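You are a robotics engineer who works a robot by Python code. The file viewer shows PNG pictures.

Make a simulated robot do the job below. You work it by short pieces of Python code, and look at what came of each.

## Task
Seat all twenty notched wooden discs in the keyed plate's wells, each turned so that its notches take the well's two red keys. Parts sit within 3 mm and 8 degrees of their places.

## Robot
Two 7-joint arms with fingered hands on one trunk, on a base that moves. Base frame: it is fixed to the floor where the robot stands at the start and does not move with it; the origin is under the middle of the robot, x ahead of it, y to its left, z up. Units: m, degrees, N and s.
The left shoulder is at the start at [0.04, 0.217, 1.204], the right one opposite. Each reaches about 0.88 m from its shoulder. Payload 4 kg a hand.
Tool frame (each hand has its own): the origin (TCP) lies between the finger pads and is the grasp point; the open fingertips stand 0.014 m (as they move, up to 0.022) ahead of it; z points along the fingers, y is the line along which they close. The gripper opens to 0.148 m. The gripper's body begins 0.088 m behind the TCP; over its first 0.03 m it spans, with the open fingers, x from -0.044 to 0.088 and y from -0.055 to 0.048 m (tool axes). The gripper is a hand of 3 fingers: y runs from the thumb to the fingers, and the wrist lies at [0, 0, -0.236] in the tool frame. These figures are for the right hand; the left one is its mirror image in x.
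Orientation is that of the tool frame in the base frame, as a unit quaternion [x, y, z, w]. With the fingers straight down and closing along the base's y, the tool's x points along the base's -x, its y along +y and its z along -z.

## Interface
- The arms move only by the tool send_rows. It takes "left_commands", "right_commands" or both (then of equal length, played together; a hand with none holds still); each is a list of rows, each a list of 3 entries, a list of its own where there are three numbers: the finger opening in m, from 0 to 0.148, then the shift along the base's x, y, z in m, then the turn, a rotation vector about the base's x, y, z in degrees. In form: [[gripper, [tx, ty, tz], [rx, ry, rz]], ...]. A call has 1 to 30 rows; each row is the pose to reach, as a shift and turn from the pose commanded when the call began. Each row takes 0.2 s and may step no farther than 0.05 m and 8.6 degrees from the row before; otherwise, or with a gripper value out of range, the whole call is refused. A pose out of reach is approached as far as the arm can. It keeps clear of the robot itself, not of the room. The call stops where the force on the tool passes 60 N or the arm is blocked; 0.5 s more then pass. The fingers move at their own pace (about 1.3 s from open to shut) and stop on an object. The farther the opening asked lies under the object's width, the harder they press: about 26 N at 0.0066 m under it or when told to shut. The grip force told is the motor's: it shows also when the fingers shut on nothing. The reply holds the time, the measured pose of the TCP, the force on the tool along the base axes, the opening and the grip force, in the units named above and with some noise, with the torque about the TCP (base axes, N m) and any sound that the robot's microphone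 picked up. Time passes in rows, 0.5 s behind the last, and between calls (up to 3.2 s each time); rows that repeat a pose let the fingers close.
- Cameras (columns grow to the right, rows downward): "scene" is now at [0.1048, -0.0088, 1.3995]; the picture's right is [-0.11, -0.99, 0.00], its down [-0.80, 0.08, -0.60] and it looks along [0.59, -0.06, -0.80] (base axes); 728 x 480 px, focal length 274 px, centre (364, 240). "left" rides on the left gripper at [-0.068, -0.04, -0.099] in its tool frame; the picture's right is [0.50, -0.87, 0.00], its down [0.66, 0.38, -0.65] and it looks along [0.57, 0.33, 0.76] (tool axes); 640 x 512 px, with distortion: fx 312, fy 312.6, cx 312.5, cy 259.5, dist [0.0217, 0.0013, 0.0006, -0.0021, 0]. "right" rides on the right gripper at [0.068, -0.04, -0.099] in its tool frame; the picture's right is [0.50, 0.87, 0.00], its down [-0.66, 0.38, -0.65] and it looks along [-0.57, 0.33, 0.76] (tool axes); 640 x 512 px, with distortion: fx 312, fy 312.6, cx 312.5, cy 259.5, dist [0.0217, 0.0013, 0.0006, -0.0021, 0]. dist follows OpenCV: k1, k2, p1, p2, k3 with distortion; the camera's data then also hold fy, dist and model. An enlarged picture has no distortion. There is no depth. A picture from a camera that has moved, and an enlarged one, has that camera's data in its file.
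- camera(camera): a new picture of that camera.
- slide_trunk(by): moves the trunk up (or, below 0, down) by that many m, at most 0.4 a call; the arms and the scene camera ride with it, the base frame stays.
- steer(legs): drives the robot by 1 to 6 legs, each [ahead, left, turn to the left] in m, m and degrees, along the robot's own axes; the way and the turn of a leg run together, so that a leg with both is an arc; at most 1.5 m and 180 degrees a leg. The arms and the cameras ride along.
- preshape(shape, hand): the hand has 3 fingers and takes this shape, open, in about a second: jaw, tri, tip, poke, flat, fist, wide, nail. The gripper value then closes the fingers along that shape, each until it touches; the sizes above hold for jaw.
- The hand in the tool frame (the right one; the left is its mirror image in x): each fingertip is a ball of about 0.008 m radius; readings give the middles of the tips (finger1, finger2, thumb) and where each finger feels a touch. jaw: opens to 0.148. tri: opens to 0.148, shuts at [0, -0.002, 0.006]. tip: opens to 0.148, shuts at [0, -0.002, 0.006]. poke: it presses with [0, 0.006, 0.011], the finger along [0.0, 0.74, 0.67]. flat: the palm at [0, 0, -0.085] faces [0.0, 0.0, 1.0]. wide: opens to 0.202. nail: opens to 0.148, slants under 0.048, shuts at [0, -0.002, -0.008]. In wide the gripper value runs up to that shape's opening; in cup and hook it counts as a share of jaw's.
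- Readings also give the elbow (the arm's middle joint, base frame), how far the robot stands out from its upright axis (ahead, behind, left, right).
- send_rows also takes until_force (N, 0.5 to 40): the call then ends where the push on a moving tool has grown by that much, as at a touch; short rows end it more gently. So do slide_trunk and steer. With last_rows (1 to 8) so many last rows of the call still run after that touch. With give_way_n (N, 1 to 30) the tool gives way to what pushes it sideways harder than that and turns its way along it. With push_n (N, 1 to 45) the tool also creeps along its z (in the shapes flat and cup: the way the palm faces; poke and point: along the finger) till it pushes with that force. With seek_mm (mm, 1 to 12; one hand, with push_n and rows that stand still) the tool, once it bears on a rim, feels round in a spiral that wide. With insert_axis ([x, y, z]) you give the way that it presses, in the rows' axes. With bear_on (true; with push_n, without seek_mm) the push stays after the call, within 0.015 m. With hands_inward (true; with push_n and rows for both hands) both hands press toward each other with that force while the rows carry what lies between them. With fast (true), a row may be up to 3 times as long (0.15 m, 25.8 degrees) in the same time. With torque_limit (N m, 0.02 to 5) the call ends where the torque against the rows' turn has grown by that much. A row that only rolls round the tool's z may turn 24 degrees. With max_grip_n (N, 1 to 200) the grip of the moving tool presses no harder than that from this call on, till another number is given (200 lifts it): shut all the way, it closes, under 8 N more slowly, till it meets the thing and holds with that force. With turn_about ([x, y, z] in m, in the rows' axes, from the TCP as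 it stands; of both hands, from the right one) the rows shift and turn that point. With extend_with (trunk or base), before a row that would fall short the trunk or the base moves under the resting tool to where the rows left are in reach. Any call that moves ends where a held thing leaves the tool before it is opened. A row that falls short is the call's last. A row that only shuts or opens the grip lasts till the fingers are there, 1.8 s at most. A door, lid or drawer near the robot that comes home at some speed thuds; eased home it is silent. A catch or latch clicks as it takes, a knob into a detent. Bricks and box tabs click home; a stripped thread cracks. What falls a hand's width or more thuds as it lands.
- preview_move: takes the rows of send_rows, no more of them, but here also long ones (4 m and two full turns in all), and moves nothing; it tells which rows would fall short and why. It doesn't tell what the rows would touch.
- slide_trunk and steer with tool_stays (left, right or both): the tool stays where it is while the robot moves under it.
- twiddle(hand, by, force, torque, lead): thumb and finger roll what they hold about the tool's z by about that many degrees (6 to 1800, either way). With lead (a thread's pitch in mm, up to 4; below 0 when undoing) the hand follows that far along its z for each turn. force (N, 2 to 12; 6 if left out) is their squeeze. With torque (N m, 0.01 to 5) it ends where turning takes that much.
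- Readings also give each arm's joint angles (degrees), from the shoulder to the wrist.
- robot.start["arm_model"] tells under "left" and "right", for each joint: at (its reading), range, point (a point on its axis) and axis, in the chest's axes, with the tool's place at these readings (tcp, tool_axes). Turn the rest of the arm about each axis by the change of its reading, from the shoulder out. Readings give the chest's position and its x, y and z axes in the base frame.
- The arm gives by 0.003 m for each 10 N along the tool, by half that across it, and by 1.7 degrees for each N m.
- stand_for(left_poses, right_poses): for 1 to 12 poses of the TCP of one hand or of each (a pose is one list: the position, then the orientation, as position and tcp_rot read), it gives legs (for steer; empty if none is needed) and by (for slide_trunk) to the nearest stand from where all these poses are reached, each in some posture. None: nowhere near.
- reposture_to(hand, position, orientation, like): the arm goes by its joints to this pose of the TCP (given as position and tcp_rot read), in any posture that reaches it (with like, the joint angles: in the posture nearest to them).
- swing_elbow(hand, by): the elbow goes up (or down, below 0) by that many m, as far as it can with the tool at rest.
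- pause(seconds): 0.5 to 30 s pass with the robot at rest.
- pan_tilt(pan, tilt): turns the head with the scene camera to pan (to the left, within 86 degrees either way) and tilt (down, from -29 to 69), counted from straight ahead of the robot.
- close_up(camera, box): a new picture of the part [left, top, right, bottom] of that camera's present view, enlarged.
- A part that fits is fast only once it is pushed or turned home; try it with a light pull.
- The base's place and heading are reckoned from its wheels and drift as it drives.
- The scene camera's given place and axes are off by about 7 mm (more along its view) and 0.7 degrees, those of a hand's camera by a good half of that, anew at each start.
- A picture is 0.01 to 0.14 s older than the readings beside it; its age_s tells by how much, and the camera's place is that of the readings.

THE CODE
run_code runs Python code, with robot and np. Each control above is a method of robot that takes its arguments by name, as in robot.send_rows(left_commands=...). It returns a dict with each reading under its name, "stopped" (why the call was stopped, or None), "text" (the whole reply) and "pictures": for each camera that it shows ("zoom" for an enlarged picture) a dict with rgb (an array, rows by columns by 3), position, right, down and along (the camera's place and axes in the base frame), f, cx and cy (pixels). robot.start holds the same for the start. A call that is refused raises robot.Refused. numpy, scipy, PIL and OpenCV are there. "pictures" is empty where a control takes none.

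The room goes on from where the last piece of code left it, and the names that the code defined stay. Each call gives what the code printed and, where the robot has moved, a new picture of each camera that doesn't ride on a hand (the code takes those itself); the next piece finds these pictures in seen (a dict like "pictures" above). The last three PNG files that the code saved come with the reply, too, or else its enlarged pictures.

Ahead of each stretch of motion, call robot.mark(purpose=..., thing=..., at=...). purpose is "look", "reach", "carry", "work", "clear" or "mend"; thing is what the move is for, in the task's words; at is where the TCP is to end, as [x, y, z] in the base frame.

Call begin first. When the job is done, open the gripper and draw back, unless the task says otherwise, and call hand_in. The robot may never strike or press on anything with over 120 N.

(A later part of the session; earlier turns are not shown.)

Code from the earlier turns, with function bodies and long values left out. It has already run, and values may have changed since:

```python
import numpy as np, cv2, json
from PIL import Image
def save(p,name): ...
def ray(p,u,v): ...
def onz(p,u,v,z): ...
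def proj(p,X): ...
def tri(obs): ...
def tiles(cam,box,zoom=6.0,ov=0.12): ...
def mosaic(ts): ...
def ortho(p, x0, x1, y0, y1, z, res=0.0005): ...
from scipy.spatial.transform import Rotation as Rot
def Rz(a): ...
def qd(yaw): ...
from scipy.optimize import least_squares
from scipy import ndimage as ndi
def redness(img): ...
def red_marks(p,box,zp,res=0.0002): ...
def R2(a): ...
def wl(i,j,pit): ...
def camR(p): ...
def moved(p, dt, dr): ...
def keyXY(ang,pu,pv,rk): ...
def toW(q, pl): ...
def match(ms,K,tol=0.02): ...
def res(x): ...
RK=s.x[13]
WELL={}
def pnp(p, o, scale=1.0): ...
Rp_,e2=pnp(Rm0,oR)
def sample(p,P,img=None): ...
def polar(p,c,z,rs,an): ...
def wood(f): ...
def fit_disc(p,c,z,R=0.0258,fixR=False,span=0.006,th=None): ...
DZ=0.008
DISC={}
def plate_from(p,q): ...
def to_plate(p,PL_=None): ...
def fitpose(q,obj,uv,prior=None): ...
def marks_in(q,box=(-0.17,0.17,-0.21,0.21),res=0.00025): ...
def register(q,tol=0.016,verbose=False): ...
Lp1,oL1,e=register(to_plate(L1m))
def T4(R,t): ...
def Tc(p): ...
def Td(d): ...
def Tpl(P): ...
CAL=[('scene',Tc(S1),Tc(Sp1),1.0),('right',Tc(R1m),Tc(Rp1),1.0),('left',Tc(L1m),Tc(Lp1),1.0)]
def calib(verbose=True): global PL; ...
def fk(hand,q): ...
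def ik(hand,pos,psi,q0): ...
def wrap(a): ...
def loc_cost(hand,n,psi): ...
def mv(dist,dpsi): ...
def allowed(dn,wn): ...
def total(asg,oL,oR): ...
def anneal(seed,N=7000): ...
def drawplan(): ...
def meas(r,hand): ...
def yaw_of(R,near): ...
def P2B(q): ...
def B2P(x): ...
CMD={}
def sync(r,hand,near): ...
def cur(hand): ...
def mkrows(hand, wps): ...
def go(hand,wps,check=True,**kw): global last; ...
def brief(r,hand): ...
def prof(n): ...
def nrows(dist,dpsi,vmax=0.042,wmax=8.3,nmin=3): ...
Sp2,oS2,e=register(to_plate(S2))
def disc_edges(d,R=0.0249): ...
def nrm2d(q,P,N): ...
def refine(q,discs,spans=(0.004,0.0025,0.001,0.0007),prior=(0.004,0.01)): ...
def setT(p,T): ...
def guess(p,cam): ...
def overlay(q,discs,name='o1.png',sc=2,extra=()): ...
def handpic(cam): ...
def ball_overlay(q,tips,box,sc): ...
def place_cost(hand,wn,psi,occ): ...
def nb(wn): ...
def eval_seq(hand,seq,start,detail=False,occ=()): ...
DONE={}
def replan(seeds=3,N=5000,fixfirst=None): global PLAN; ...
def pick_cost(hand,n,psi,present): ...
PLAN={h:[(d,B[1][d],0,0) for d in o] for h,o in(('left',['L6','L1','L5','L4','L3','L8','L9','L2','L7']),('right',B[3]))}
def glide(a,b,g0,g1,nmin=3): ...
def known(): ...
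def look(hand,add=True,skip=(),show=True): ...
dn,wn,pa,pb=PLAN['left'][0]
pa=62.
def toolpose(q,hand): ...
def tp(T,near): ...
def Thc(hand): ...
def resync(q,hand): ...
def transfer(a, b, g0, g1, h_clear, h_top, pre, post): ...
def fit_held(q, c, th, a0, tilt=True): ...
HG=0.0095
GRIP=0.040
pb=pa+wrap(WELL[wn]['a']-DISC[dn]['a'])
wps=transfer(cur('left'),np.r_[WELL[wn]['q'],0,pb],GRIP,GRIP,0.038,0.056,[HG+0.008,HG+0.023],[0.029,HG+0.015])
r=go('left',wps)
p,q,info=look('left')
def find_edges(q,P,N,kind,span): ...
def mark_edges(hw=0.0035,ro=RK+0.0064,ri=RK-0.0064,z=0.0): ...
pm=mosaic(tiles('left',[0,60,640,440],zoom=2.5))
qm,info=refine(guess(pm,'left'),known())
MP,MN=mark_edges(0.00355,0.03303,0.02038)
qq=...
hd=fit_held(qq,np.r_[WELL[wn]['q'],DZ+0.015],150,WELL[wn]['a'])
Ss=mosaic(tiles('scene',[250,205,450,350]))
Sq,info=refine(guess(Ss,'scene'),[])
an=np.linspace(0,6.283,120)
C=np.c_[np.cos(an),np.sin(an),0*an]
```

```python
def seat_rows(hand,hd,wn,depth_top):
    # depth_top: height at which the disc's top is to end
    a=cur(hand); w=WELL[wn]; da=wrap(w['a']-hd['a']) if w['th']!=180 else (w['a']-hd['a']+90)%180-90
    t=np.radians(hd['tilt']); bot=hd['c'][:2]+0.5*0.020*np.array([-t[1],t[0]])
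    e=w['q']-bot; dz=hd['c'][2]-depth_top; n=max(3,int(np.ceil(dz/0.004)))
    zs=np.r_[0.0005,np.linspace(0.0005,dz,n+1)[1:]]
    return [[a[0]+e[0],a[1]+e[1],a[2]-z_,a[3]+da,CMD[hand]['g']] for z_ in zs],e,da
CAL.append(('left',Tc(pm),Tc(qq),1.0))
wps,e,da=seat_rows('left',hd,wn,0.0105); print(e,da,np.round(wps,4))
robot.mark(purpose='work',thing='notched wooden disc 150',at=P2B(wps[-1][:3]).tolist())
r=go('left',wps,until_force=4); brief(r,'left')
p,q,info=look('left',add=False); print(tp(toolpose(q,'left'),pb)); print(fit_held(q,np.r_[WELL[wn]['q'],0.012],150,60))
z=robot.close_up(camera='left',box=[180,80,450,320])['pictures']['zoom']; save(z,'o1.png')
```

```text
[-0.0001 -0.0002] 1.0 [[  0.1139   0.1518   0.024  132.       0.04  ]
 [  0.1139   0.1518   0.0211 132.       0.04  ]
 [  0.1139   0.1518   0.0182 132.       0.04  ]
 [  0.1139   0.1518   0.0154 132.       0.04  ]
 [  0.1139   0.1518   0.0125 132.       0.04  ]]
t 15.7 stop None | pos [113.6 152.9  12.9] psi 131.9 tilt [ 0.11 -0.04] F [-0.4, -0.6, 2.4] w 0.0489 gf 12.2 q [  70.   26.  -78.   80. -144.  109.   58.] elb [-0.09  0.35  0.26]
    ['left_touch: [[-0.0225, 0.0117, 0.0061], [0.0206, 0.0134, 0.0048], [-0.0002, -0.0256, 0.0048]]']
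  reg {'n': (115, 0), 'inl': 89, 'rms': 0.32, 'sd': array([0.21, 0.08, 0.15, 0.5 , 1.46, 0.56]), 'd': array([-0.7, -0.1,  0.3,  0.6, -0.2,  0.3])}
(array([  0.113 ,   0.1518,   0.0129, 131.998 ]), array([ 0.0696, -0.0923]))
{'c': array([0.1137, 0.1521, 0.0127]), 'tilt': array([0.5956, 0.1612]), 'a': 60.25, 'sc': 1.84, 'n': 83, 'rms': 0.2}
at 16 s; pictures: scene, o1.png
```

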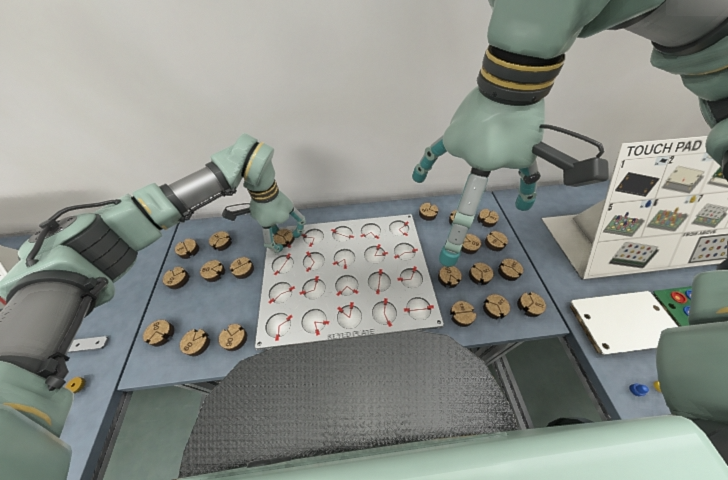

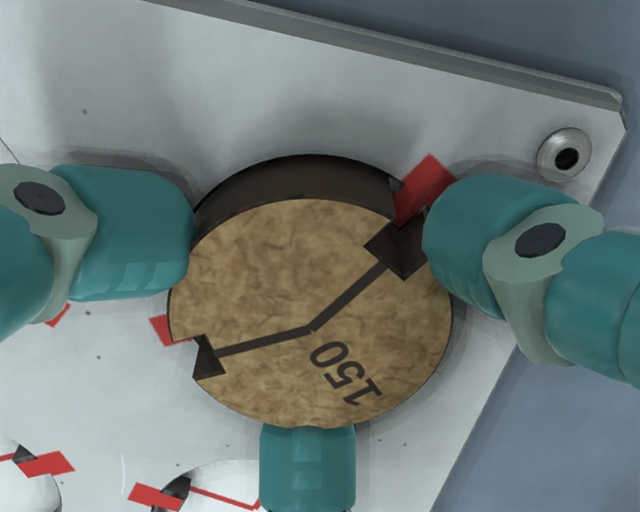

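```python
OPEN=0.061; HSEAT=0.012
def leave_and_reach(hand,dn,pa,g=OPEN):
    a=cur(hand); g0=0.058
    robot.mark(purpose='reach',thing='notched wooden disc %d'%DISC[dn]['th'],at=P2B(np.r_[DISC[dn]['q'],HG]).tolist())
    w=[[*a,g0]]+transfer(a,np.r_[DISC[dn]['q'],0,pa],g0,g,0.033,0.054,[a[2]+0.008,a[2]+0.021],[])
    r=go(hand,w); brief(r,hand); return r
DONE[wn]=dn; DISC[dn]=dict(q=WELL[wn]['q'].copy(),a=WELL[wn]['a'],th=150,z=None)
dn,wn,pa,pb=PLAN['left'][1]
r=leave_and_reach('left',dn,pa)
p,q,info=look('left'); print(calib()[-2:]); print(resync(q,'left'))
print(fit_disc(q,DISC[dn]['q'],DZ,R=0.0249,fixR=True),DISC[dn])
print('seated, hand cam',fit_held(q,np.r_[WELL[(3,0)]['q'],0.012],150,60,False))
Ss=mosaic(tiles('scene',[250,205,450,350])); Sq,info=refine(guess(Ss,'scene'),[]); print(info)
for zz in(0.011,0.012,0.013): print(zz,fit_disc(Sq,WELL[(3,0)]['q'],zz,R=0.0249,fixR=True))
overlay(q,known()); save(robot.close_up(camera='scene',box=[230,200,351,280])['pictures']['zoom'],'o2.png')
```

```text
t 19.2 stop None | pos [117.8 402.8  32.8] psi 90.8 tilt [0.16 0.01] F [0.1, -0.2, 0.0] w 0.0603 gf 0.1 q [  76.   50.  -85.   71. -127.   99.   -8.] elb [-0.16  0.47  0.31]
  reg {'n': (60, 325), 'inl': 356, 'rms': 0.3, 'sd': array([0.05, 0.05, 0.06, 0.33, 0.29, 0.24]), 'd': array([ 0.2, -0. ,  1.2,  2.6, -3. ,  2.8])}
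PL [ 0.6069 -0.0298  0.8325  8.2163] +- [0.0006 0.0004 0.0019 0.0941]
left [1.9 3.6 8.7] [ 0.04 -0.34 -0.5 ]
right [-1.3 -1.3  2. ] [ 0.05  0.04 -0.11]
scene [ 7.1 -6.4 -0.4] [-0.19 -0.45  1.1 ]
[[ 0.0938 -0.1948 -0.0037 -0.0074 -0.0293 -0.0198]
 [-0.0465 -0.4119  0.8307 -0.1594 -0.1193  0.064 ]]
(array([ 0.0005,  0.0018, -0.0005, -0.1046]), array([ 0.1773, -0.0239]))
{'c': array([0.1166, 0.4009]), 'R': 0.0249, 'n': 156, 'rms': 8.4847880092542e-05, 'th': 180, 'a': np.float64(31.0), 'sc': 1.6014299392700195} {'q': array([0.1167, 0.4009]), 'a': 31.0, 'th': 180, 'z': 0.008}
seated, hand cam {'c': array([0.1138, 0.1492, 0.0117]), 'tilt': array([0.0005, 0.0005]), 'a': 59.25, 'sc': 1.04, 'n': 73, 'rms': 0.16}
{'n': (695, 0), 'inl': 532, 'rms': 0.61, 'sd': array([0.23, 0.31, 0.21, 0.43, 0.45, 0.2 ]), 'd': array([ 0.3,  0.2,  0.2,  0.1,  0.4, -0.4])}
0.011 {'c': array([0.1155, 0.1531]), 'R': 0.0249, 'n': 155, 'rms': 7.954148041086581e-05, 'th': 150, 'a': np.float64(59.5), 'sc': 1.6350528001785278}
0.012 {'c': array([0.1147, 0.1529]), 'R': 0.0249, 'n': 155, 'rms': 8.452108530689137e-05, 'th': 150, 'a': np.float64(59.5), 'sc': 1.6339852809906006}
0.013 {'c': array([0.1139, 0.1526]), 'R': 0.0249, 'n': 154, 'rms': 8.022971351299995e-05, 'th': 150, 'a': np.float64(59.5), 'sc': 1.6337945461273193}
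at 19 s; pictures: scene, o1.png, o2.png
```

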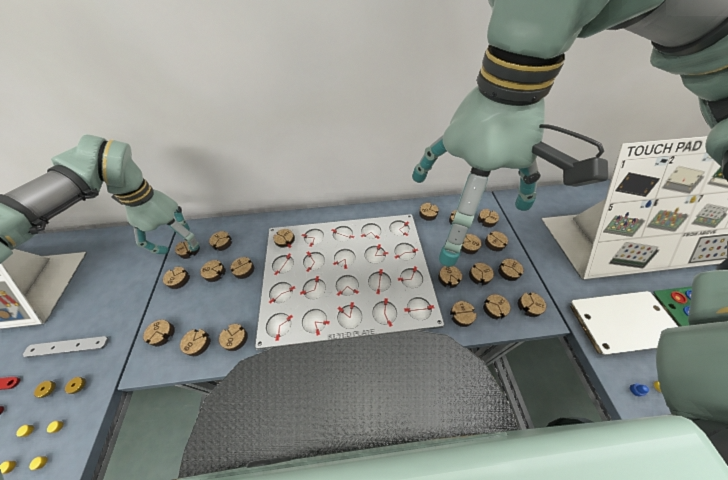

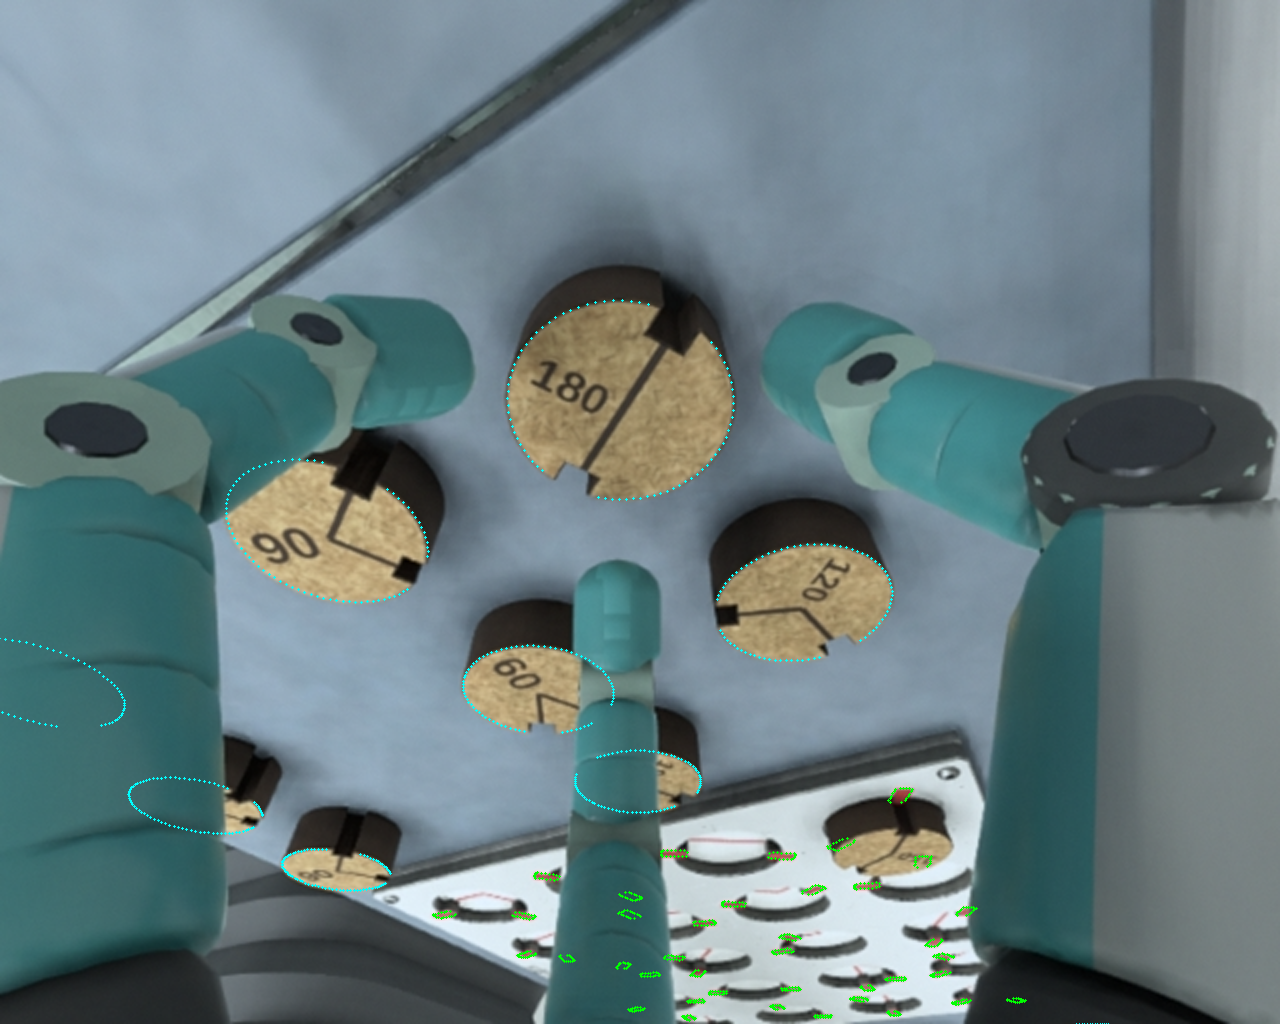

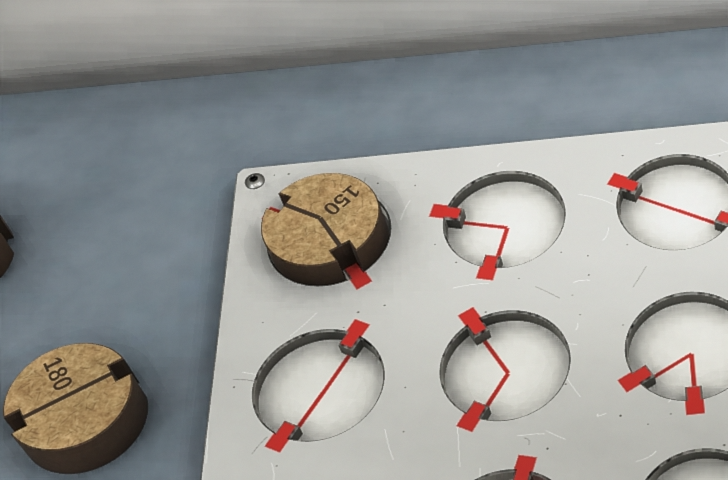

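```python
# heights: bottom edge of a loose disc and floor of a well
def edge_z(qq,c,R,az0,zs):
    an=np.radians(az0+np.arange(-25,26,2.)); P=np.stack([np.add.outer(c[0]+R*np.cos(an),0*zs),np.add.outer(c[1]+R*np.sin(an),0*zs),np.add.outer(0*an,zs)],-1)
    v=np.median(sample(qq,P).mean(-1),0); g=np.abs(np.gradient(ndi.gaussian_filter1d(v,1.5))); return zs[g.argmax()]
zs=np.arange(-0.016,-0.005,0.0001)
for k in('L9','L8','L5','R6'):
    d=Sp2['position'][:2]-DISC[k]['q']; print(k,edge_z(Sp2,DISC[k]['q'],0.025,np.degrees(np.arctan2(d[1],d[0])),zs))
for w in((0,4),(2,2),(3,3)):
    for Rw in(0.0256,0.026): 
        d=WELL[w]['q']-Sp2['position'][:2]; print(w,Rw,edge_z(Sp2,WELL[w]['q'],Rw,np.degrees(np.arctan2(d[1],d[0])),np.arange(-0.012,-0.004,0.0001)))
NEAR={}
def check_disc(hand,dn):
    p,q,info=look(hand,skip=[dn],show=False)
    d=fit_disc(q,DISC[dn]['q'],DZ,R=0.0249,fixR=True)
    if d is None or d['n']<90 or d['th']!=DISC[dn]['th'] or np.linalg.norm(d['c']-DISC[dn]['q'])>0.0025 or abs((d['a']-DISC[dn]['a']+90)%180-90)>4:
        overlay(q,known()); raise RuntimeError(f'disc {dn} not as expected: {d} {info}')
    p,q,info=look(hand,add=False,show=False); dd,tl=resync(q,hand)
    print(f"  {dn} seen off by {np.round((d['c']-DISC[dn]['q'])*1e3,1)} mm, hand resync {np.round(dd*[1e3,1e3,1e3,1],1)} inl {info['inl']} rms {info['rms']}")
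    if np.linalg.norm(dd[:3])>0.005: raise RuntimeError('pose mismatch')
    return q
def grasp(hand,dn,pa):
    D=DISC[dn]['q']; g=CMD[hand]['g']; h0=cur(hand)[2]
    wps=[[*D,h,pa,g] for h in np.linspace(h0,HG,6)[1:]]+[[*D,HG,pa,GRIP]]
    r=go(hand,wps,until_force=4,max_grip_n=12); brief(r,hand)
    if r['stopped'] or not 0.046<r[hand+'_gripper_width']<0.052 or len(r.get(hand+'_touch',[]))<3: raise RuntimeError('grasp: '+r['text'])
def carry(hand,dn,wn,pb):
    wps=transfer(cur(hand),np.r_[WELL[wn]['q'],0,pb],GRIP,GRIP,0.040,0.057,[HG+0.008,HG+0.024],[0.031,HG+0.017])
    robot.mark(purpose='carry',thing='notched wooden disc %d'%DISC[dn]['th'],at=P2B(np.r_[WELL[wn]['q'],0.013]).tolist())
    DISC[dn]['z']=None
    r=go(hand,wps); brief(r,hand)
    if r['stopped']: raise RuntimeError('carry: '+r['text'])
def measure_held(hand,dn,wn):
    global qH
    pm=mosaic(tiles(hand,[0,40,640,440],zoom=2.0))
    qH,info=refine(guess(pm,hand),known())
    hd=fit_held(qH,np.r_[WELL[wn]['q'],DZ+0.017],DISC[dn]['th'],WELL[wn]['a'])
    print('  reg',info); print('  held',hd and {k:np.round(v*1e3,1) if k=='c' else v for k,v in hd.items()},'well',WELL[wn]['q']*1e3,WELL[wn]['a'])
    if info['inl']>80 and np.max(info['sd'][:3])<0.3: CAL.append((hand,Tc(pm),Tc(qH),1.0))
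    return hd,info
grasp('left',dn,pa); carry('left',dn,wn,pb)
hd,info=measure_held('left',dn,wn)
overlay(qH,known()+[dict(q=hd['c'][:2],z=hd['c'][2],a=hd['a'],th=180)],sc=1,extra=[(np.r_[WELL[wn]['q'],0]+0.0268*C,(255,0,255)),(hd['c']-[0,0,0.020]+0.025*C,(255,255,0))])
```

```text
L9 -0.011900000000000025
L8 -0.011800000000000026
L5 -0.011700000000000026
R6 -0.011500000000000028
(0, 4) 0.0256 -0.0060000000000000366
(0, 4) 0.026 -0.006900000000000031
(2, 2) 0.0256 -0.006100000000000036
(2, 2) 0.026 -0.006700000000000032
(3, 3) 0.0256 -0.006200000000000035
(3, 3) 0.026 -0.006700000000000032
t 22.2 stop None | pos [116.2 400.5  10.3] psi 91.0 tilt [ 0.09 -0.07] F [0.9, -0.1, -0.5] w 0.047 gf 12.1 q [  73.   49.  -83.   71. -128.   97.   -7.] elb [-0.16  0.47  0.3 ]
    ['left_touch: [[-0.0224, 0.0127, 0.0056], [0.0208, 0.0129, 0.0059], [-0.0001, -0.025, 0.0065]]']
t 26.5 stop None | pos [114.3  -0.7  26.7] psi 120.0 tilt [-0.16  0.2 ] F [0.3, 0.1, 0.2] w 0.0471 gf 12.5 q [  74.    6.  -82.   68. -141.  108.   56.] elb [-0.05  0.23  0.28]
    ['left_touch: [[-0.0222, 0.0126, 0.0042], [0.0209, 0.0134, 0.0046], [-0.0002, -0.0264, 0.006]]']
  reg {'n': (170, 45), 'inl': 181, 'rms': 0.46, 'sd': array([0.09, 0.05, 0.1 , 0.39, 0.47, 0.3 ]), 'd': array([-1.6, -0.3,  0.6,  1.2, -1.9,  1.4])}
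  held {'c': array([113.4,  -0.8,  25.2]), 'tilt': array([0.2469, 0.1474]), 'a': 60.25, 'sc': 1.94, 'n': 78, 'rms': 0.24} well [114.   0.] 60.0
at 26 s; pictures: scene, o1.png
```

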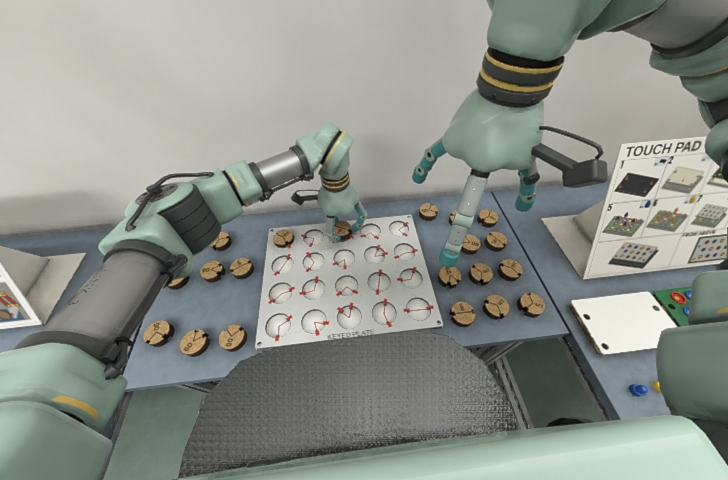

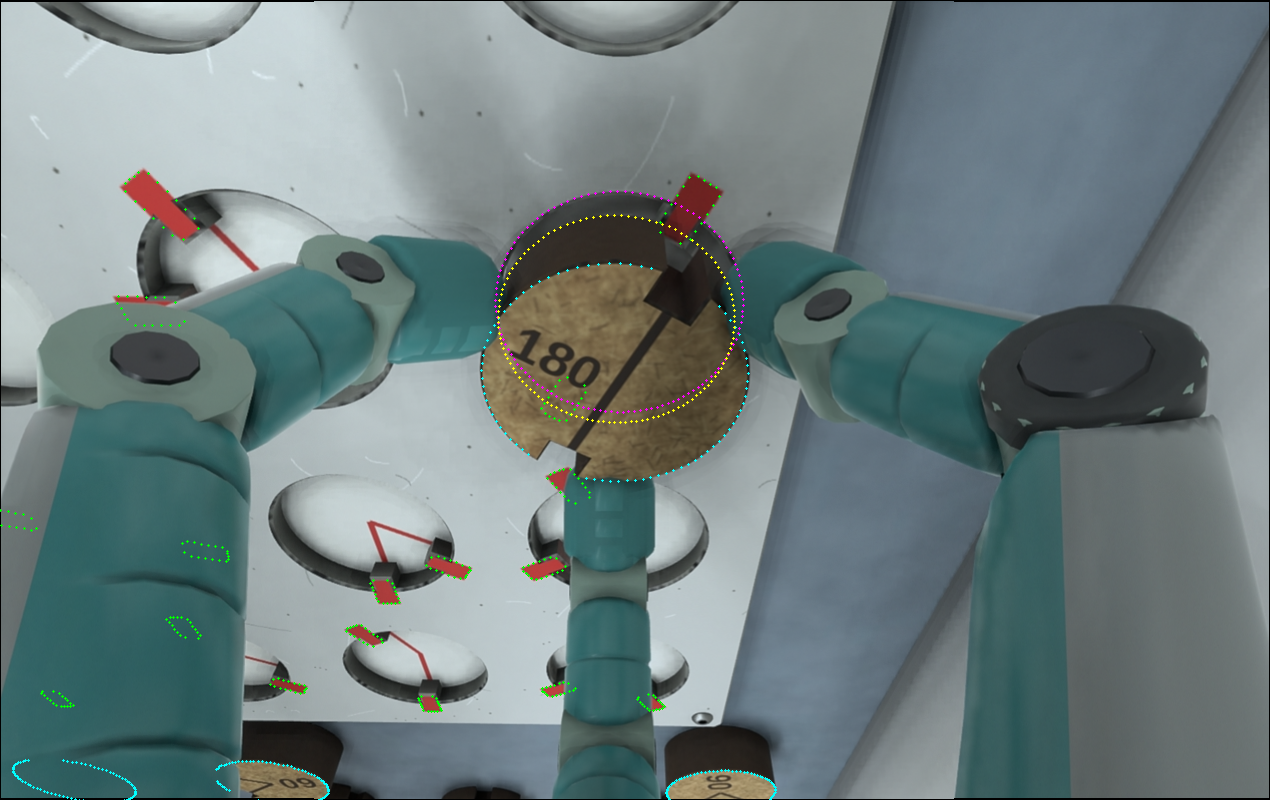

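```python
def seat(hand,dn,wn,hd):
    th=DISC[dn]['th']
    if hd is None or hd['n']<45 or hd['sc']<1.4 or np.linalg.norm(hd['tilt'])>3 or np.linalg.norm(hd['c'][:2]-WELL[wn]['q'])>0.004 or abs(wrap(hd['a']-WELL[wn]['a']))>7: raise RuntimeError(f'held disc odd: {hd}')
    wps,e,da=seat_rows(hand,hd,wn,0.0112)
    robot.mark(purpose='work',thing='notched wooden disc %d'%th,at=P2B(wps[-1][:3]).tolist())
    r=go(hand,wps,until_force=5); brief(r,hand)
    p,q,info=look(hand,add=False,show=False); h2=fit_held(q,np.r_[WELL[wn]['q'],0.0125],th,WELL[wn]['a'])
    print('  in well',h2 and {k:np.round((v-np.r_[WELL[wn]['q'],0])*1e3,1) if k=='c' else v for k,v in h2.items()},'inl',info['inl'],'sd',info['sd'][:3])
    if h2 is None or h2['c'][2]>0.0142 or np.linalg.norm(h2['tilt'])>2.5:
        overlay(q,known()); raise RuntimeError('not seated')
    if r['stopped']: resync(q,hand)
    DONE[wn]=dn; DISC[dn]=dict(q=WELL[wn]['q'].copy(),a=WELL[wn]['a'],th=th,z=None)
seat('left',dn,wn,hd)
dn,wn,pa,pb=PLAN['left'][2]
leave_and_reach('left',dn,pa); q=check_disc('left',dn); overlay(q,known(),sc=1)
```

```text
t 27.8 stop None | pos [114.9   0.7  12.8] psi 120.1 tilt [-0.05  0.15] F [-0.6, 0.2, 2.2] w 0.0472 gf 11.9 q [  73.    6.  -83.   67. -142.  107.   56.] elb [-0.05  0.23  0.27]
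    ['left_touch: [[-0.0222, 0.0132, 0.0055], [0.0207, 0.0135, 0.0058], [-0.0003, -0.0272, 0.007]]']
  in well {'c': array([ 0.1, -0.2, 12.7]), 'tilt': array([ 0.6611, -0.0409]), 'a': 60.5, 'sc': 1.86, 'n': 77, 'rms': 0.17} inl 134 sd [0.11 0.05 0.08]
t 32.0 stop None | pos [ 39.8 249.1  32.5] psi 118.1 tilt [0.05 0.1 ] F [-0.4, 0.0, 0.4] w 0.0604 gf 0.0 q [  71.   46.  -82.  102. -138.  106.   50.] elb [-0.14  0.46  0.29]
  L5 seen off by [-0.   0.2] mm, hand resync [-0.5 -1.4 -1.6  0.1] inl 377 rms 0.34
at 32 s; pictures: scene, o1.png
```

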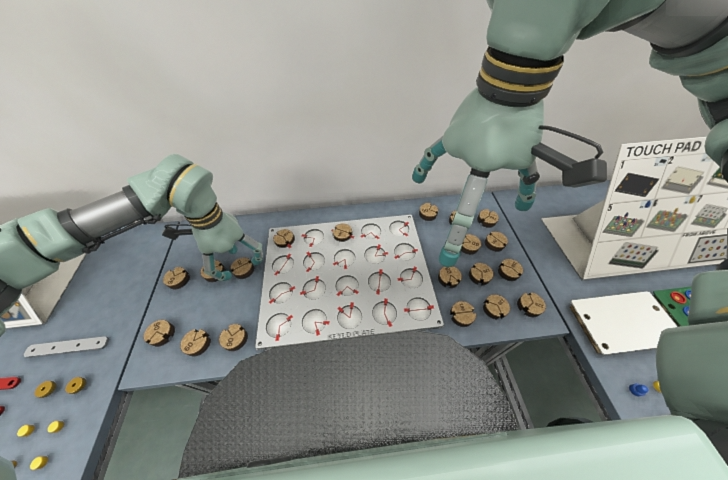

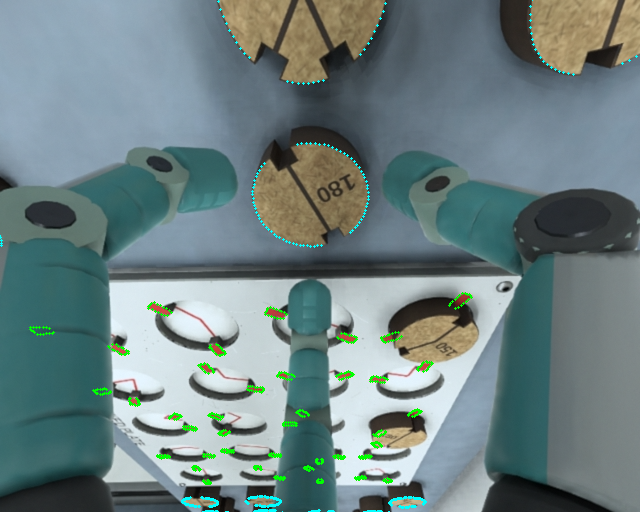

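```python
HS=0.0126
def visible(q,P):
    ok=np.ones(len(P),bool); V=q['position']-P
    for d in DISC.values():
        zt=d.get('z')
        if zt is None: continue
        for fr in(0.0,0.35,0.7,1.0):
            zz=P[:,2]+fr*(zt-P[:,2]); X=P[:,:2]+V[:,:2]*((zz-P[:,2])/V[:,2])[:,None]
            ok&=~((np.linalg.norm(X-d['q'],axis=1)<0.0262)&(P[:,2]<zt-0.002))
    return ok
def refine(q,discs,spans=(0.004,0.0025,0.001,0.0007),prior=(0.004,0.01)):
    q0=q; x=np.zeros(6); v=visible(q,MP)
    if discs:
        E=[disc_edges(d) for d in discs]; DP=np.vstack([e[0] for e in E]); DN=np.vstack([e[1] for e in E]); v2=visible(q,DP); DP,DN=DP[v2],DN[v2]
    for sp in spans:
        L=[find_edges(q,MP[v],MN[v],'mark',sp)[:3]]
        if discs: L.append(find_edges(q,DP,DN,'disc',sp)[:3])
        P,N,U=[np.vstack([l[i] for l in L]) for i in range(3)]
        if len(P)<10: return q,dict(n=len(P),inl=0,rms=9,sd=np.ones(6)*9)
        n=nrm2d(q,P,N); sc=q['f']/312*0.25 if q['f']<700 else 0.6
        wt=np.where(np.arange(len(P))<len(L[0][0]),1.0,0.6)
        f=lambda d:np.r_[((proj(moved(q0,d[:3],d[3:]),P)-U)*n).sum(1)/sc*wt,d[:3]/prior[0],d[3:]/prior[1]]
        s=least_squares(f,x,x_scale=0.001,loss='cauchy',f_scale=1.5 if sp<0.002 else 5); x=s.x; q=moved(q0,x[:3],x[3:])
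    rr=s.fun[:len(P)]/wt; inl=np.abs(rr)<3
    return q,dict(n=(len(L[0][0]),len(P)-len(L[0][0])),inl=int(inl.sum()),rms=round(float(rr[inl].std()*sc),2),sd=np.round(np.sqrt(np.diag(np.linalg.inv(s.jac.T@s.jac)))*1e3,2),d=np.round(x*1e3,1))
def survey(full=False,name=None):
    global Sq
    Ss=mosaic(tiles('scene',[135,195,555,362] if full else [250,205,450,350])); Sq,info=refine(guess(Ss,'scene'),[],prior=(0.002,0.003))
    out=[]
    for w,dn_ in DONE.items():
        try: d=fit_disc(Sq,WELL[w]['q'],HS,R=0.0249,fixR=True,span=0.004)
        except Exception: d=None
        if d and d['n']>100 and d['sc']>1.2:
            off=d['c']-WELL[w]['q']; da=wrap(d['a']-WELL[w]['a']) if WELL[w]['th']!=180 else (d['a']-WELL[w]['a']+90)%180-90
            out.append(f"{w}:{d['th']} ({off[0]*1e3:.1f},{off[1]*1e3:.1f}) {da:+.1f}"+('' if np.linalg.norm(off)<0.0016 and abs(da)<4 and d['th']==WELL[w]['th'] else ' !!!'))
            DISC[dn_].update(q=d['c'],z=HS)
        else: out.append(f'{w}: hidden')
    print('  survey',info['inl'],'; '.join(out))
    if name: Image.fromarray(ortho(Sq,-0.2,0.22,-0.47,0.47,0.0126,0.0007) if full else ortho(Sq,-0.17,0.17,-0.21,0.21,0.0126,0.0005)).save(name)
def cycle(hand,i):
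    # starts hovering over disc i of the plan, ends hovering over the next
    dn,wn,pa,pb=PLAN[hand][i]
    grasp(hand,dn,pa); carry(hand,dn,wn,pb); hd,info=measure_held(hand,dn,wn); 
    if info['inl']<50 or np.max(info['sd'][:3])>0.5: raise RuntimeError('poor registration')
    seat(hand,dn,wn,hd)
    if i+1<len(PLAN[hand]):
        dn,wn,pa,pb=PLAN[hand][i+1]; leave_and_reach(hand,dn,pa); survey(name='o1.png'); calib(False); q=check_disc(hand,dn); overlay(q,known(),sc=1,name='o2.png')
survey()
cycle('left',2)
```

```text
survey 520 (3, 0):150 (0.2,0.7) -0.5; (3, 2):180 (0.2,-0.1) +0.5
t 34.5 stop None | pos [ 41.  250.7  10.3] psi 118.1 tilt [0.05 0.1 ] F [0.4, 0.5, 1.1] w 0.0471 gf 12.0 q [  69.   46.  -82.  101. -138.  104.   50.] elb [-0.15  0.46  0.28]
    ['left_touch: [[-0.0218, 0.0124, 0.0054], [0.0207, 0.0124, 0.0054], [0.0001, -0.0259, 0.0058]]']
t 37.0 stop None | pos [ 38.6 151.6  28.6] psi 150.9 tilt [0.04 0.23] F [0.5, -0.3, -0.4] w 0.0474 gf 12.4 q [  68.   33.  -77.  102. -146.  115.   88.] elb [-0.11  0.39  0.26]
    ['left_touch: [[-0.0214, 0.0123, 0.0043], [0.02, 0.0121, 0.0051], [0.0005, -0.026, 0.0055]]']
  reg {'n': (230, 83), 'inl': 263, 'rms': 0.52, 'sd': array([0.1 , 0.05, 0.08, 0.24, 0.51, 0.29]), 'd': array([ 0.2,  0.1, -1.1,  0.3, -0.1,  1.1])}
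  held {'c': array([ 38.1, 152.2,  24.7]), 'tilt': array([0.8396, 0.477 ]), 'a': 330.0, 'sc': 1.94, 'n': 71, 'rms': 0.19} well [ 38. 152.] 330.0
t 38.3 stop None | pos [ 37.8 152.6  14.8] psi 150.9 tilt [0.04 0.23] F [-0.3, -0.1, 0.8] w 0.0478 gf 11.4 q [  66.   33.  -77.  101. -147.  114.   88.] elb [-0.11  0.39  0.25]
    ['left_touch: [[-0.0217, 0.0123, 0.0045], [0.0203, 0.0123, 0.0056], [0.0, -0.026, 0.0048]]']
  in well {'c': array([-0.3,  0.2, 12.7]), 'tilt': array([0.7166, 0.4602]), 'a': 330.0, 'sc': 1.85, 'n': 73, 'rms': 0.16} inl 203 sd [0.11 0.05 0.1 ]
t 41.7 stop None | pos [ 30.  405.1  34.9] psi 183.6 tilt [-0.26  0.32] F [0.0, -0.3, 0.4] w 0.0618 gf 0.0 q [  60.   61.  -65.   95. -139.  109.   90.] elb [-0.23  0.52  0.28]
  survey 506 (3, 0):150 (0.2,0.7) -0.5; (3, 2):180 (0.2,-0.1) +0.5; (2, 0):180 (-0.3,0.5) +0.5
  L3 seen off by [0.1 0.5] mm, hand resync [-1.3  0.3  1.  -0.2] inl 207 rms 0.26
at 42 s; pictures: scene, o1.png, o2.png
```

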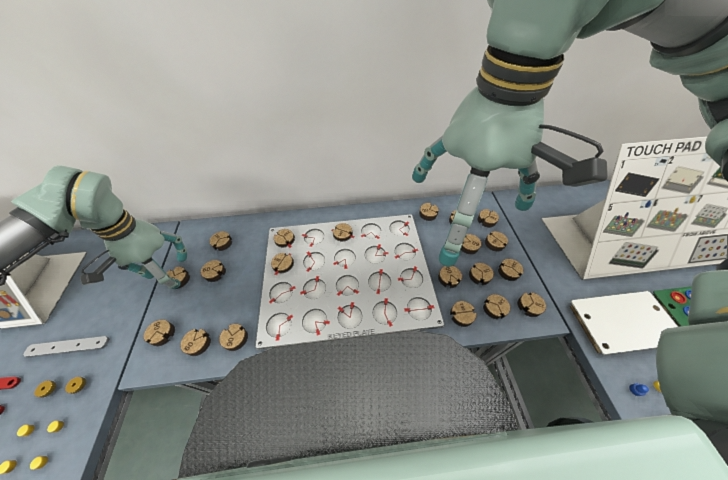

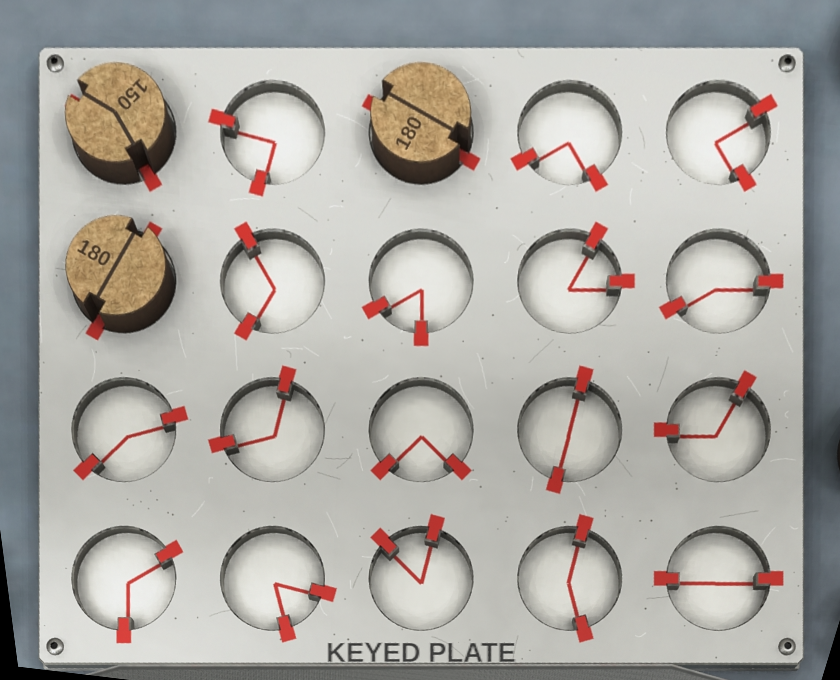

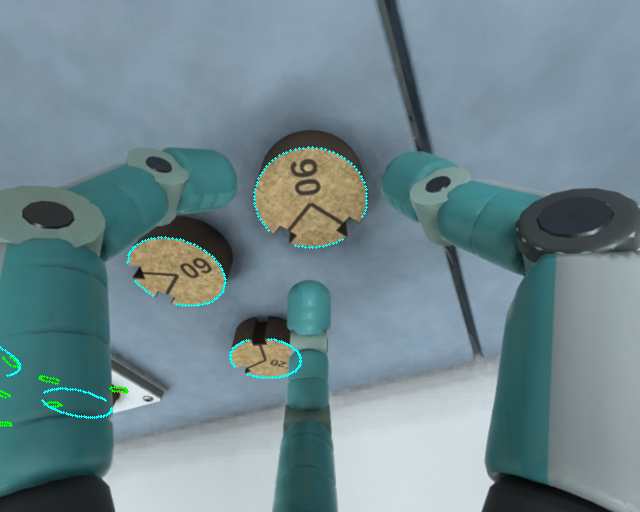

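```python
cycle('left',3)
```

```text
t 44.3 stop None | pos [ 33.3 406.4   9.2] psi 184.1 tilt [-0.28  0.43] F [-0.2, -0.1, 0.4] w 0.0478 gf 11.9 q [  57.   60.  -65.   93. -139.  106.   91.] elb [-0.22  0.52  0.27]
    ['left_touch: [[-0.021, 0.0129, 0.0048], [0.0221, 0.0121, 0.0042], [0.0001, -0.0255, 0.0056]]']
t 51.0 stop None | pos [-36.4   0.3  25.5] psi 20.2 tilt [ 0.14 -0.08] F [0.2, -0.8, -0.5] w 0.0477 gf 12.3 q [  80.   14.  -98.  107. -133.  100.   -6.] elb [-0.05  0.28  0.31]
    ['left_touch: [[-0.0209, 0.0127, 0.0051], [0.0225, 0.0116, 0.0045], [0.0001, -0.0255, 0.0049]]']
  reg {'n': (179, 0), 'inl': 126, 'rms': 0.56, 'sd': array([0.07, 0.1 , 0.07, 0.45, 0.53, 0.32]), 'd': array([-0.2,  0.3, -0.9,  0.3, -0.4, -1.5])}
  held {'c': array([-36.8,  -0.5,  24. ]), 'tilt': array([ 0.3202, -0.2928]), 'a': 135.75, 'sc': 1.94, 'n': 74, 'rms': 0.28} well [-38.   0.] 135.0
t 52.4 stop None | pos [-37.1   1.3  15.8] psi 19.2 tilt [ 0.25 -0.06] F [0.2, 0.7, 0.7] w 0.0477 gf 11.9 q [  78.   14.  -98.  106. -135.  100.   -8.] elb [-0.05  0.28  0.29]
    ['left_touch: [[-0.0213, 0.0123, 0.0052], [0.0221, 0.0115, 0.0054], [0.0003, -0.0263, 0.0049]]']
  in well {'c': array([-0.1, -0.3, 12.9]), 'tilt': array([-0.0137, -0.5401]), 'a': 134.75, 'sc': 1.79, 'n': 73, 'rms': 0.16} inl 104 sd [0.05 0.09 0.06]
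t 56.5 stop None | pos [-127.5  244.3   33.5] psi -31.8 tilt [-0.18 -0.31] F [-0.6, 0.5, 1.1] w 0.0614 gf 0.1 q [  90.   56. -115.  139. -136.   87.  -62.] elb [-0.18  0.51  0.36]
  survey 506 (3, 0):150 (0.2,0.7) -0.5; (3, 2):180 (0.2,-0.1) +0.5; (2, 0):180 (-0.3,0.5) +0.5; (1, 2):90 (0.1,-0.2) -0.5
  L9 seen off by [-0.1 -0.9] mm, hand resync [ 1.5 -0.1 -0.3  0.2] inl 202 rms 0.26
at 56 s; pictures: scene, o1.png, o2.png
```

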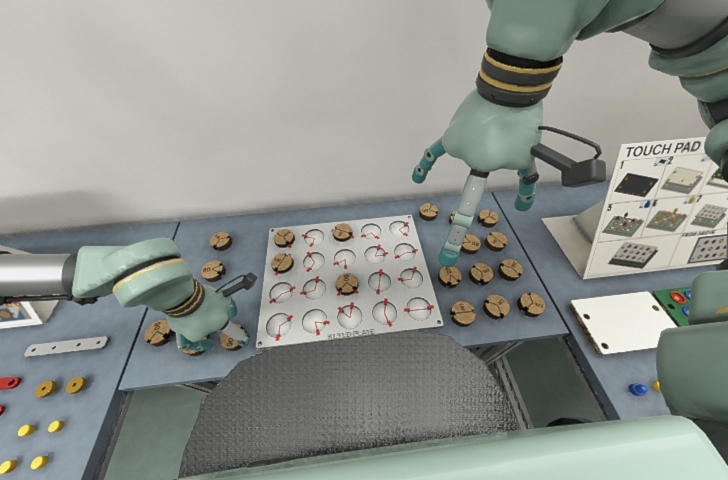

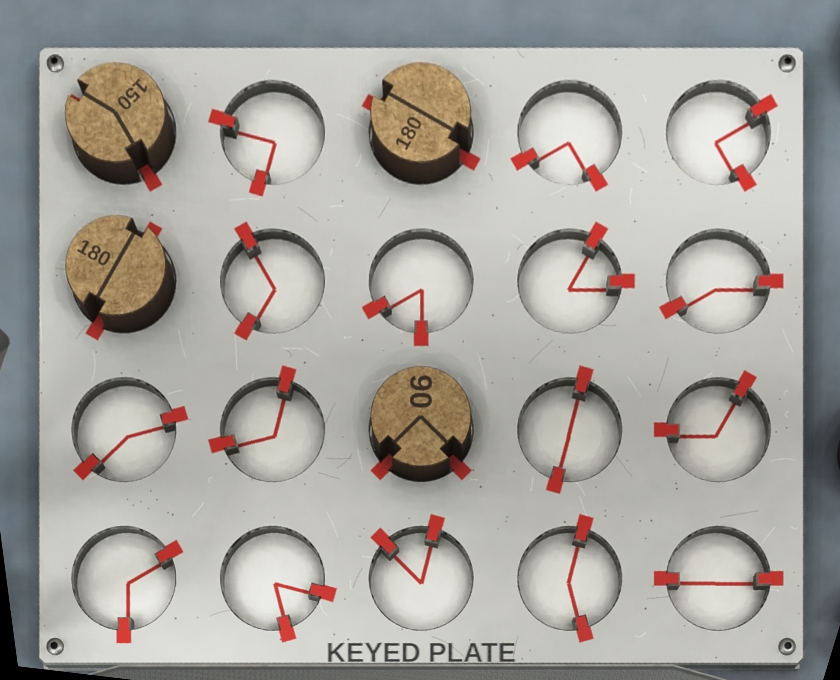

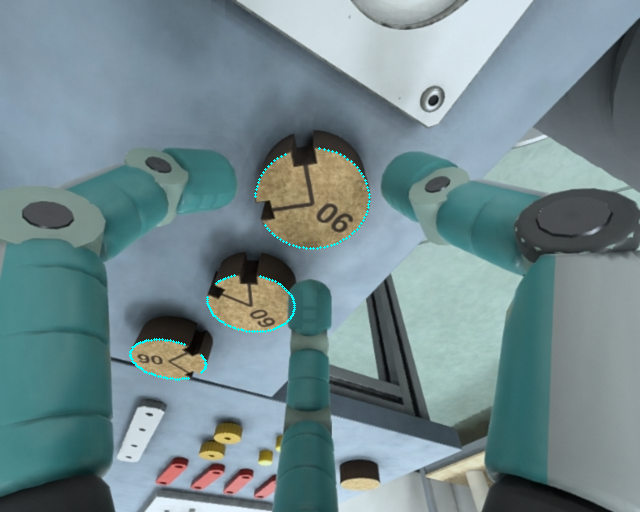

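```python
cycle('left',4); cycle('left',5)
```

```text
t 59.0 stop None | pos [-129.9  244.1   11.3] psi -31.8 tilt [-0.29 -0.29] F [0.6, -0.5, 0.8] w 0.0473 gf 11.5 q [  86.   56. -116.  137. -139.   86.  -60.] elb [-0.18  0.5   0.35]
    ['left_touch: [[-0.0221, 0.0128, 0.0061], [0.022, 0.012, 0.0056], [-0.0013, -0.0244, 0.0052]]']
t 64.2 stop None | pos [114.7  74.6  27.7] psi 95.2 tilt [ 0.18 -0.14] F [-0.1, 0.4, 0.4] w 0.0473 gf 11.5 q [  77.   18.  -88.   77. -134.  103.   32.] elb [-0.06  0.3   0.3 ]
    ['left_touch: [[-0.0219, 0.0123, 0.0054], [0.0224, 0.0099, 0.0061], [0.0005, -0.0261, 0.0058]]']
  reg {'n': (233, 181), 'inl': 384, 'rms': 0.57, 'sd': array([0.06, 0.04, 0.07, 0.29, 0.29, 0.24]), 'd': array([ 1. , -0.1, -0.5, -3.7, -0.1, -1. ])}
  held {'c': array([113.9,  75.4,  24.1]), 'tilt': array([0.1764, 0.4693]), 'a': 76.25, 'sc': 1.99, 'n': 75, 'rms': 0.21} well [114.  76.] 75.0
t 65.6 stop None | pos [114.1  75.9  16.2] psi 93.7 tilt [-0. -0.] F [-0.3, -0.6, 0.8] w 0.0473 gf 12.1 q [  76.   17.  -88.   76. -134.  102.   31.] elb [-0.06  0.3   0.29]
    ['left_touch: [[-0.0225, 0.0128, 0.0044], [0.0228, 0.0119, 0.0064], [0.0004, -0.0254, 0.0061]]']
  in well {'c': array([ 0.3,  0.5, 12.6]), 'tilt': array([0.5501, 0.4758]), 'a': 75.25, 'sc': 1.88, 'n': 76, 'rms': 0.23} inl 324 sd [0.05 0.05 0.07]
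t 69.6 stop None | pos [129.5 319.4  36.1] psi 96.8 tilt [-0.18  0.14] F [-0.9, 0.6, -0.3] w 0.0612 gf 0.0 q [  79.   42.  -89.   74. -126.   98.   10.] elb [-0.12  0.44  0.32]
  survey 493 (3, 0):150 (0.2,0.7) -0.5; (3, 2):180 (0.2,-0.1) +0.5; (2, 0):180 (-0.3,0.5) +0.5; (1, 2):90 (0.1,-0.2) -0.5; (3, 1):90 (0.2,0.7) -0.5
  L2 seen off by [0.2 0.1] mm, hand resync [-1.2  0.4  0.5 -0.1] inl 369 rms 0.35
t 72.1 stop None | pos [131.8 317.6  10. ] psi 96.8 tilt [-0.18  0.14] F [0.7, -0.7, 0.9] w 0.0469 gf 11.4 q [  76.   41.  -89.   72. -126.   95.   10.] elb [-0.12  0.44  0.3 ]
    ['left_touch: [[-0.0209, 0.012, 0.0052], [0.0223, 0.0129, 0.0055], [-0.0004, -0.0252, 0.0054]]']
t 75.8 stop None | pos [-112.4  152.    28. ] psi 116.7 tilt [ 0.2  -0.11] F [-0.8, -0.6, -1.5] w 0.0469 gf 12.3 q [  67.   40.  -87.  134. -149.  115.   82.] elb [-0.13  0.43  0.26]
    ['left_touch: [[-0.0223, 0.0125, 0.0053], [0.0228, 0.0137, 0.0051], [-0.0001, -0.0247, 0.0056]]']
  reg {'n': (178, 92), 'inl': 242, 'rms': 0.58, 'sd': array([0.13, 0.06, 0.11, 0.39, 0.69, 0.37]), 'd': array([-0.5, -0.4, -0.3,  0.2,  1.4, -0.7])}
  held {'c': array([-113.5,  150.4,   24.4]), 'tilt': array([0.643 , 0.0037]), 'a': 178.75, 'sc': 1.98, 'n': 75, 'rms': 0.24} well [-114.  152.] 180.0
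t 77.1 stop None | pos [-112.6  153.6   13.8] psi 118.2 tilt [0.31 0.1 ] F [-0.2, -0.5, 2.9] w 0.0469 gf 12.0 q [  65.   41.  -88.  134. -151.  114.   82.] elb [-0.14  0.43  0.25]
    ['left_touch: [[-0.0206, 0.0117, 0.0054], [0.0233, 0.0124, 0.0053], [0.0005, -0.0256, 0.0048]]']
  in well {'c': array([ 0.1,  0.4, 12.7]), 'tilt': array([0.9865, 0.1938]), 'a': 181.0, 'sc': 1.84, 'n': 77, 'rms': 0.18} inl 178 sd [0.17 0.06 0.21]
t 80.5 stop None | pos [ 40.6 322.2  33.3] psi 121.0 tilt [0.05 0.1 ] F [-0.2, 0.4, -0.4] w 0.0601 gf 0.1 q [  72.   54.  -82.   99. -134.  102.   44.] elb [-0.18  0.5   0.31]
  survey 492 (3, 0):150 (0.3,0.7) -0.5; (3, 2):180 (0.2,-0.1) +0.5; (2, 0):180 (-0.3,0.5) +0.5; (1, 2):90 (0.2,-0.2) -0.5; (3, 1):90 (0.2,0.7) -0.5; (0, 0):120 (0.1,0.7) +1.5
  L4 seen off by [-0.1  0.1] mm, hand resync [ 0.8  0.6 -0.1  0.1] inl 350 rms 0.34
at 80 s; pictures: scene, o1.png, o2.png
```

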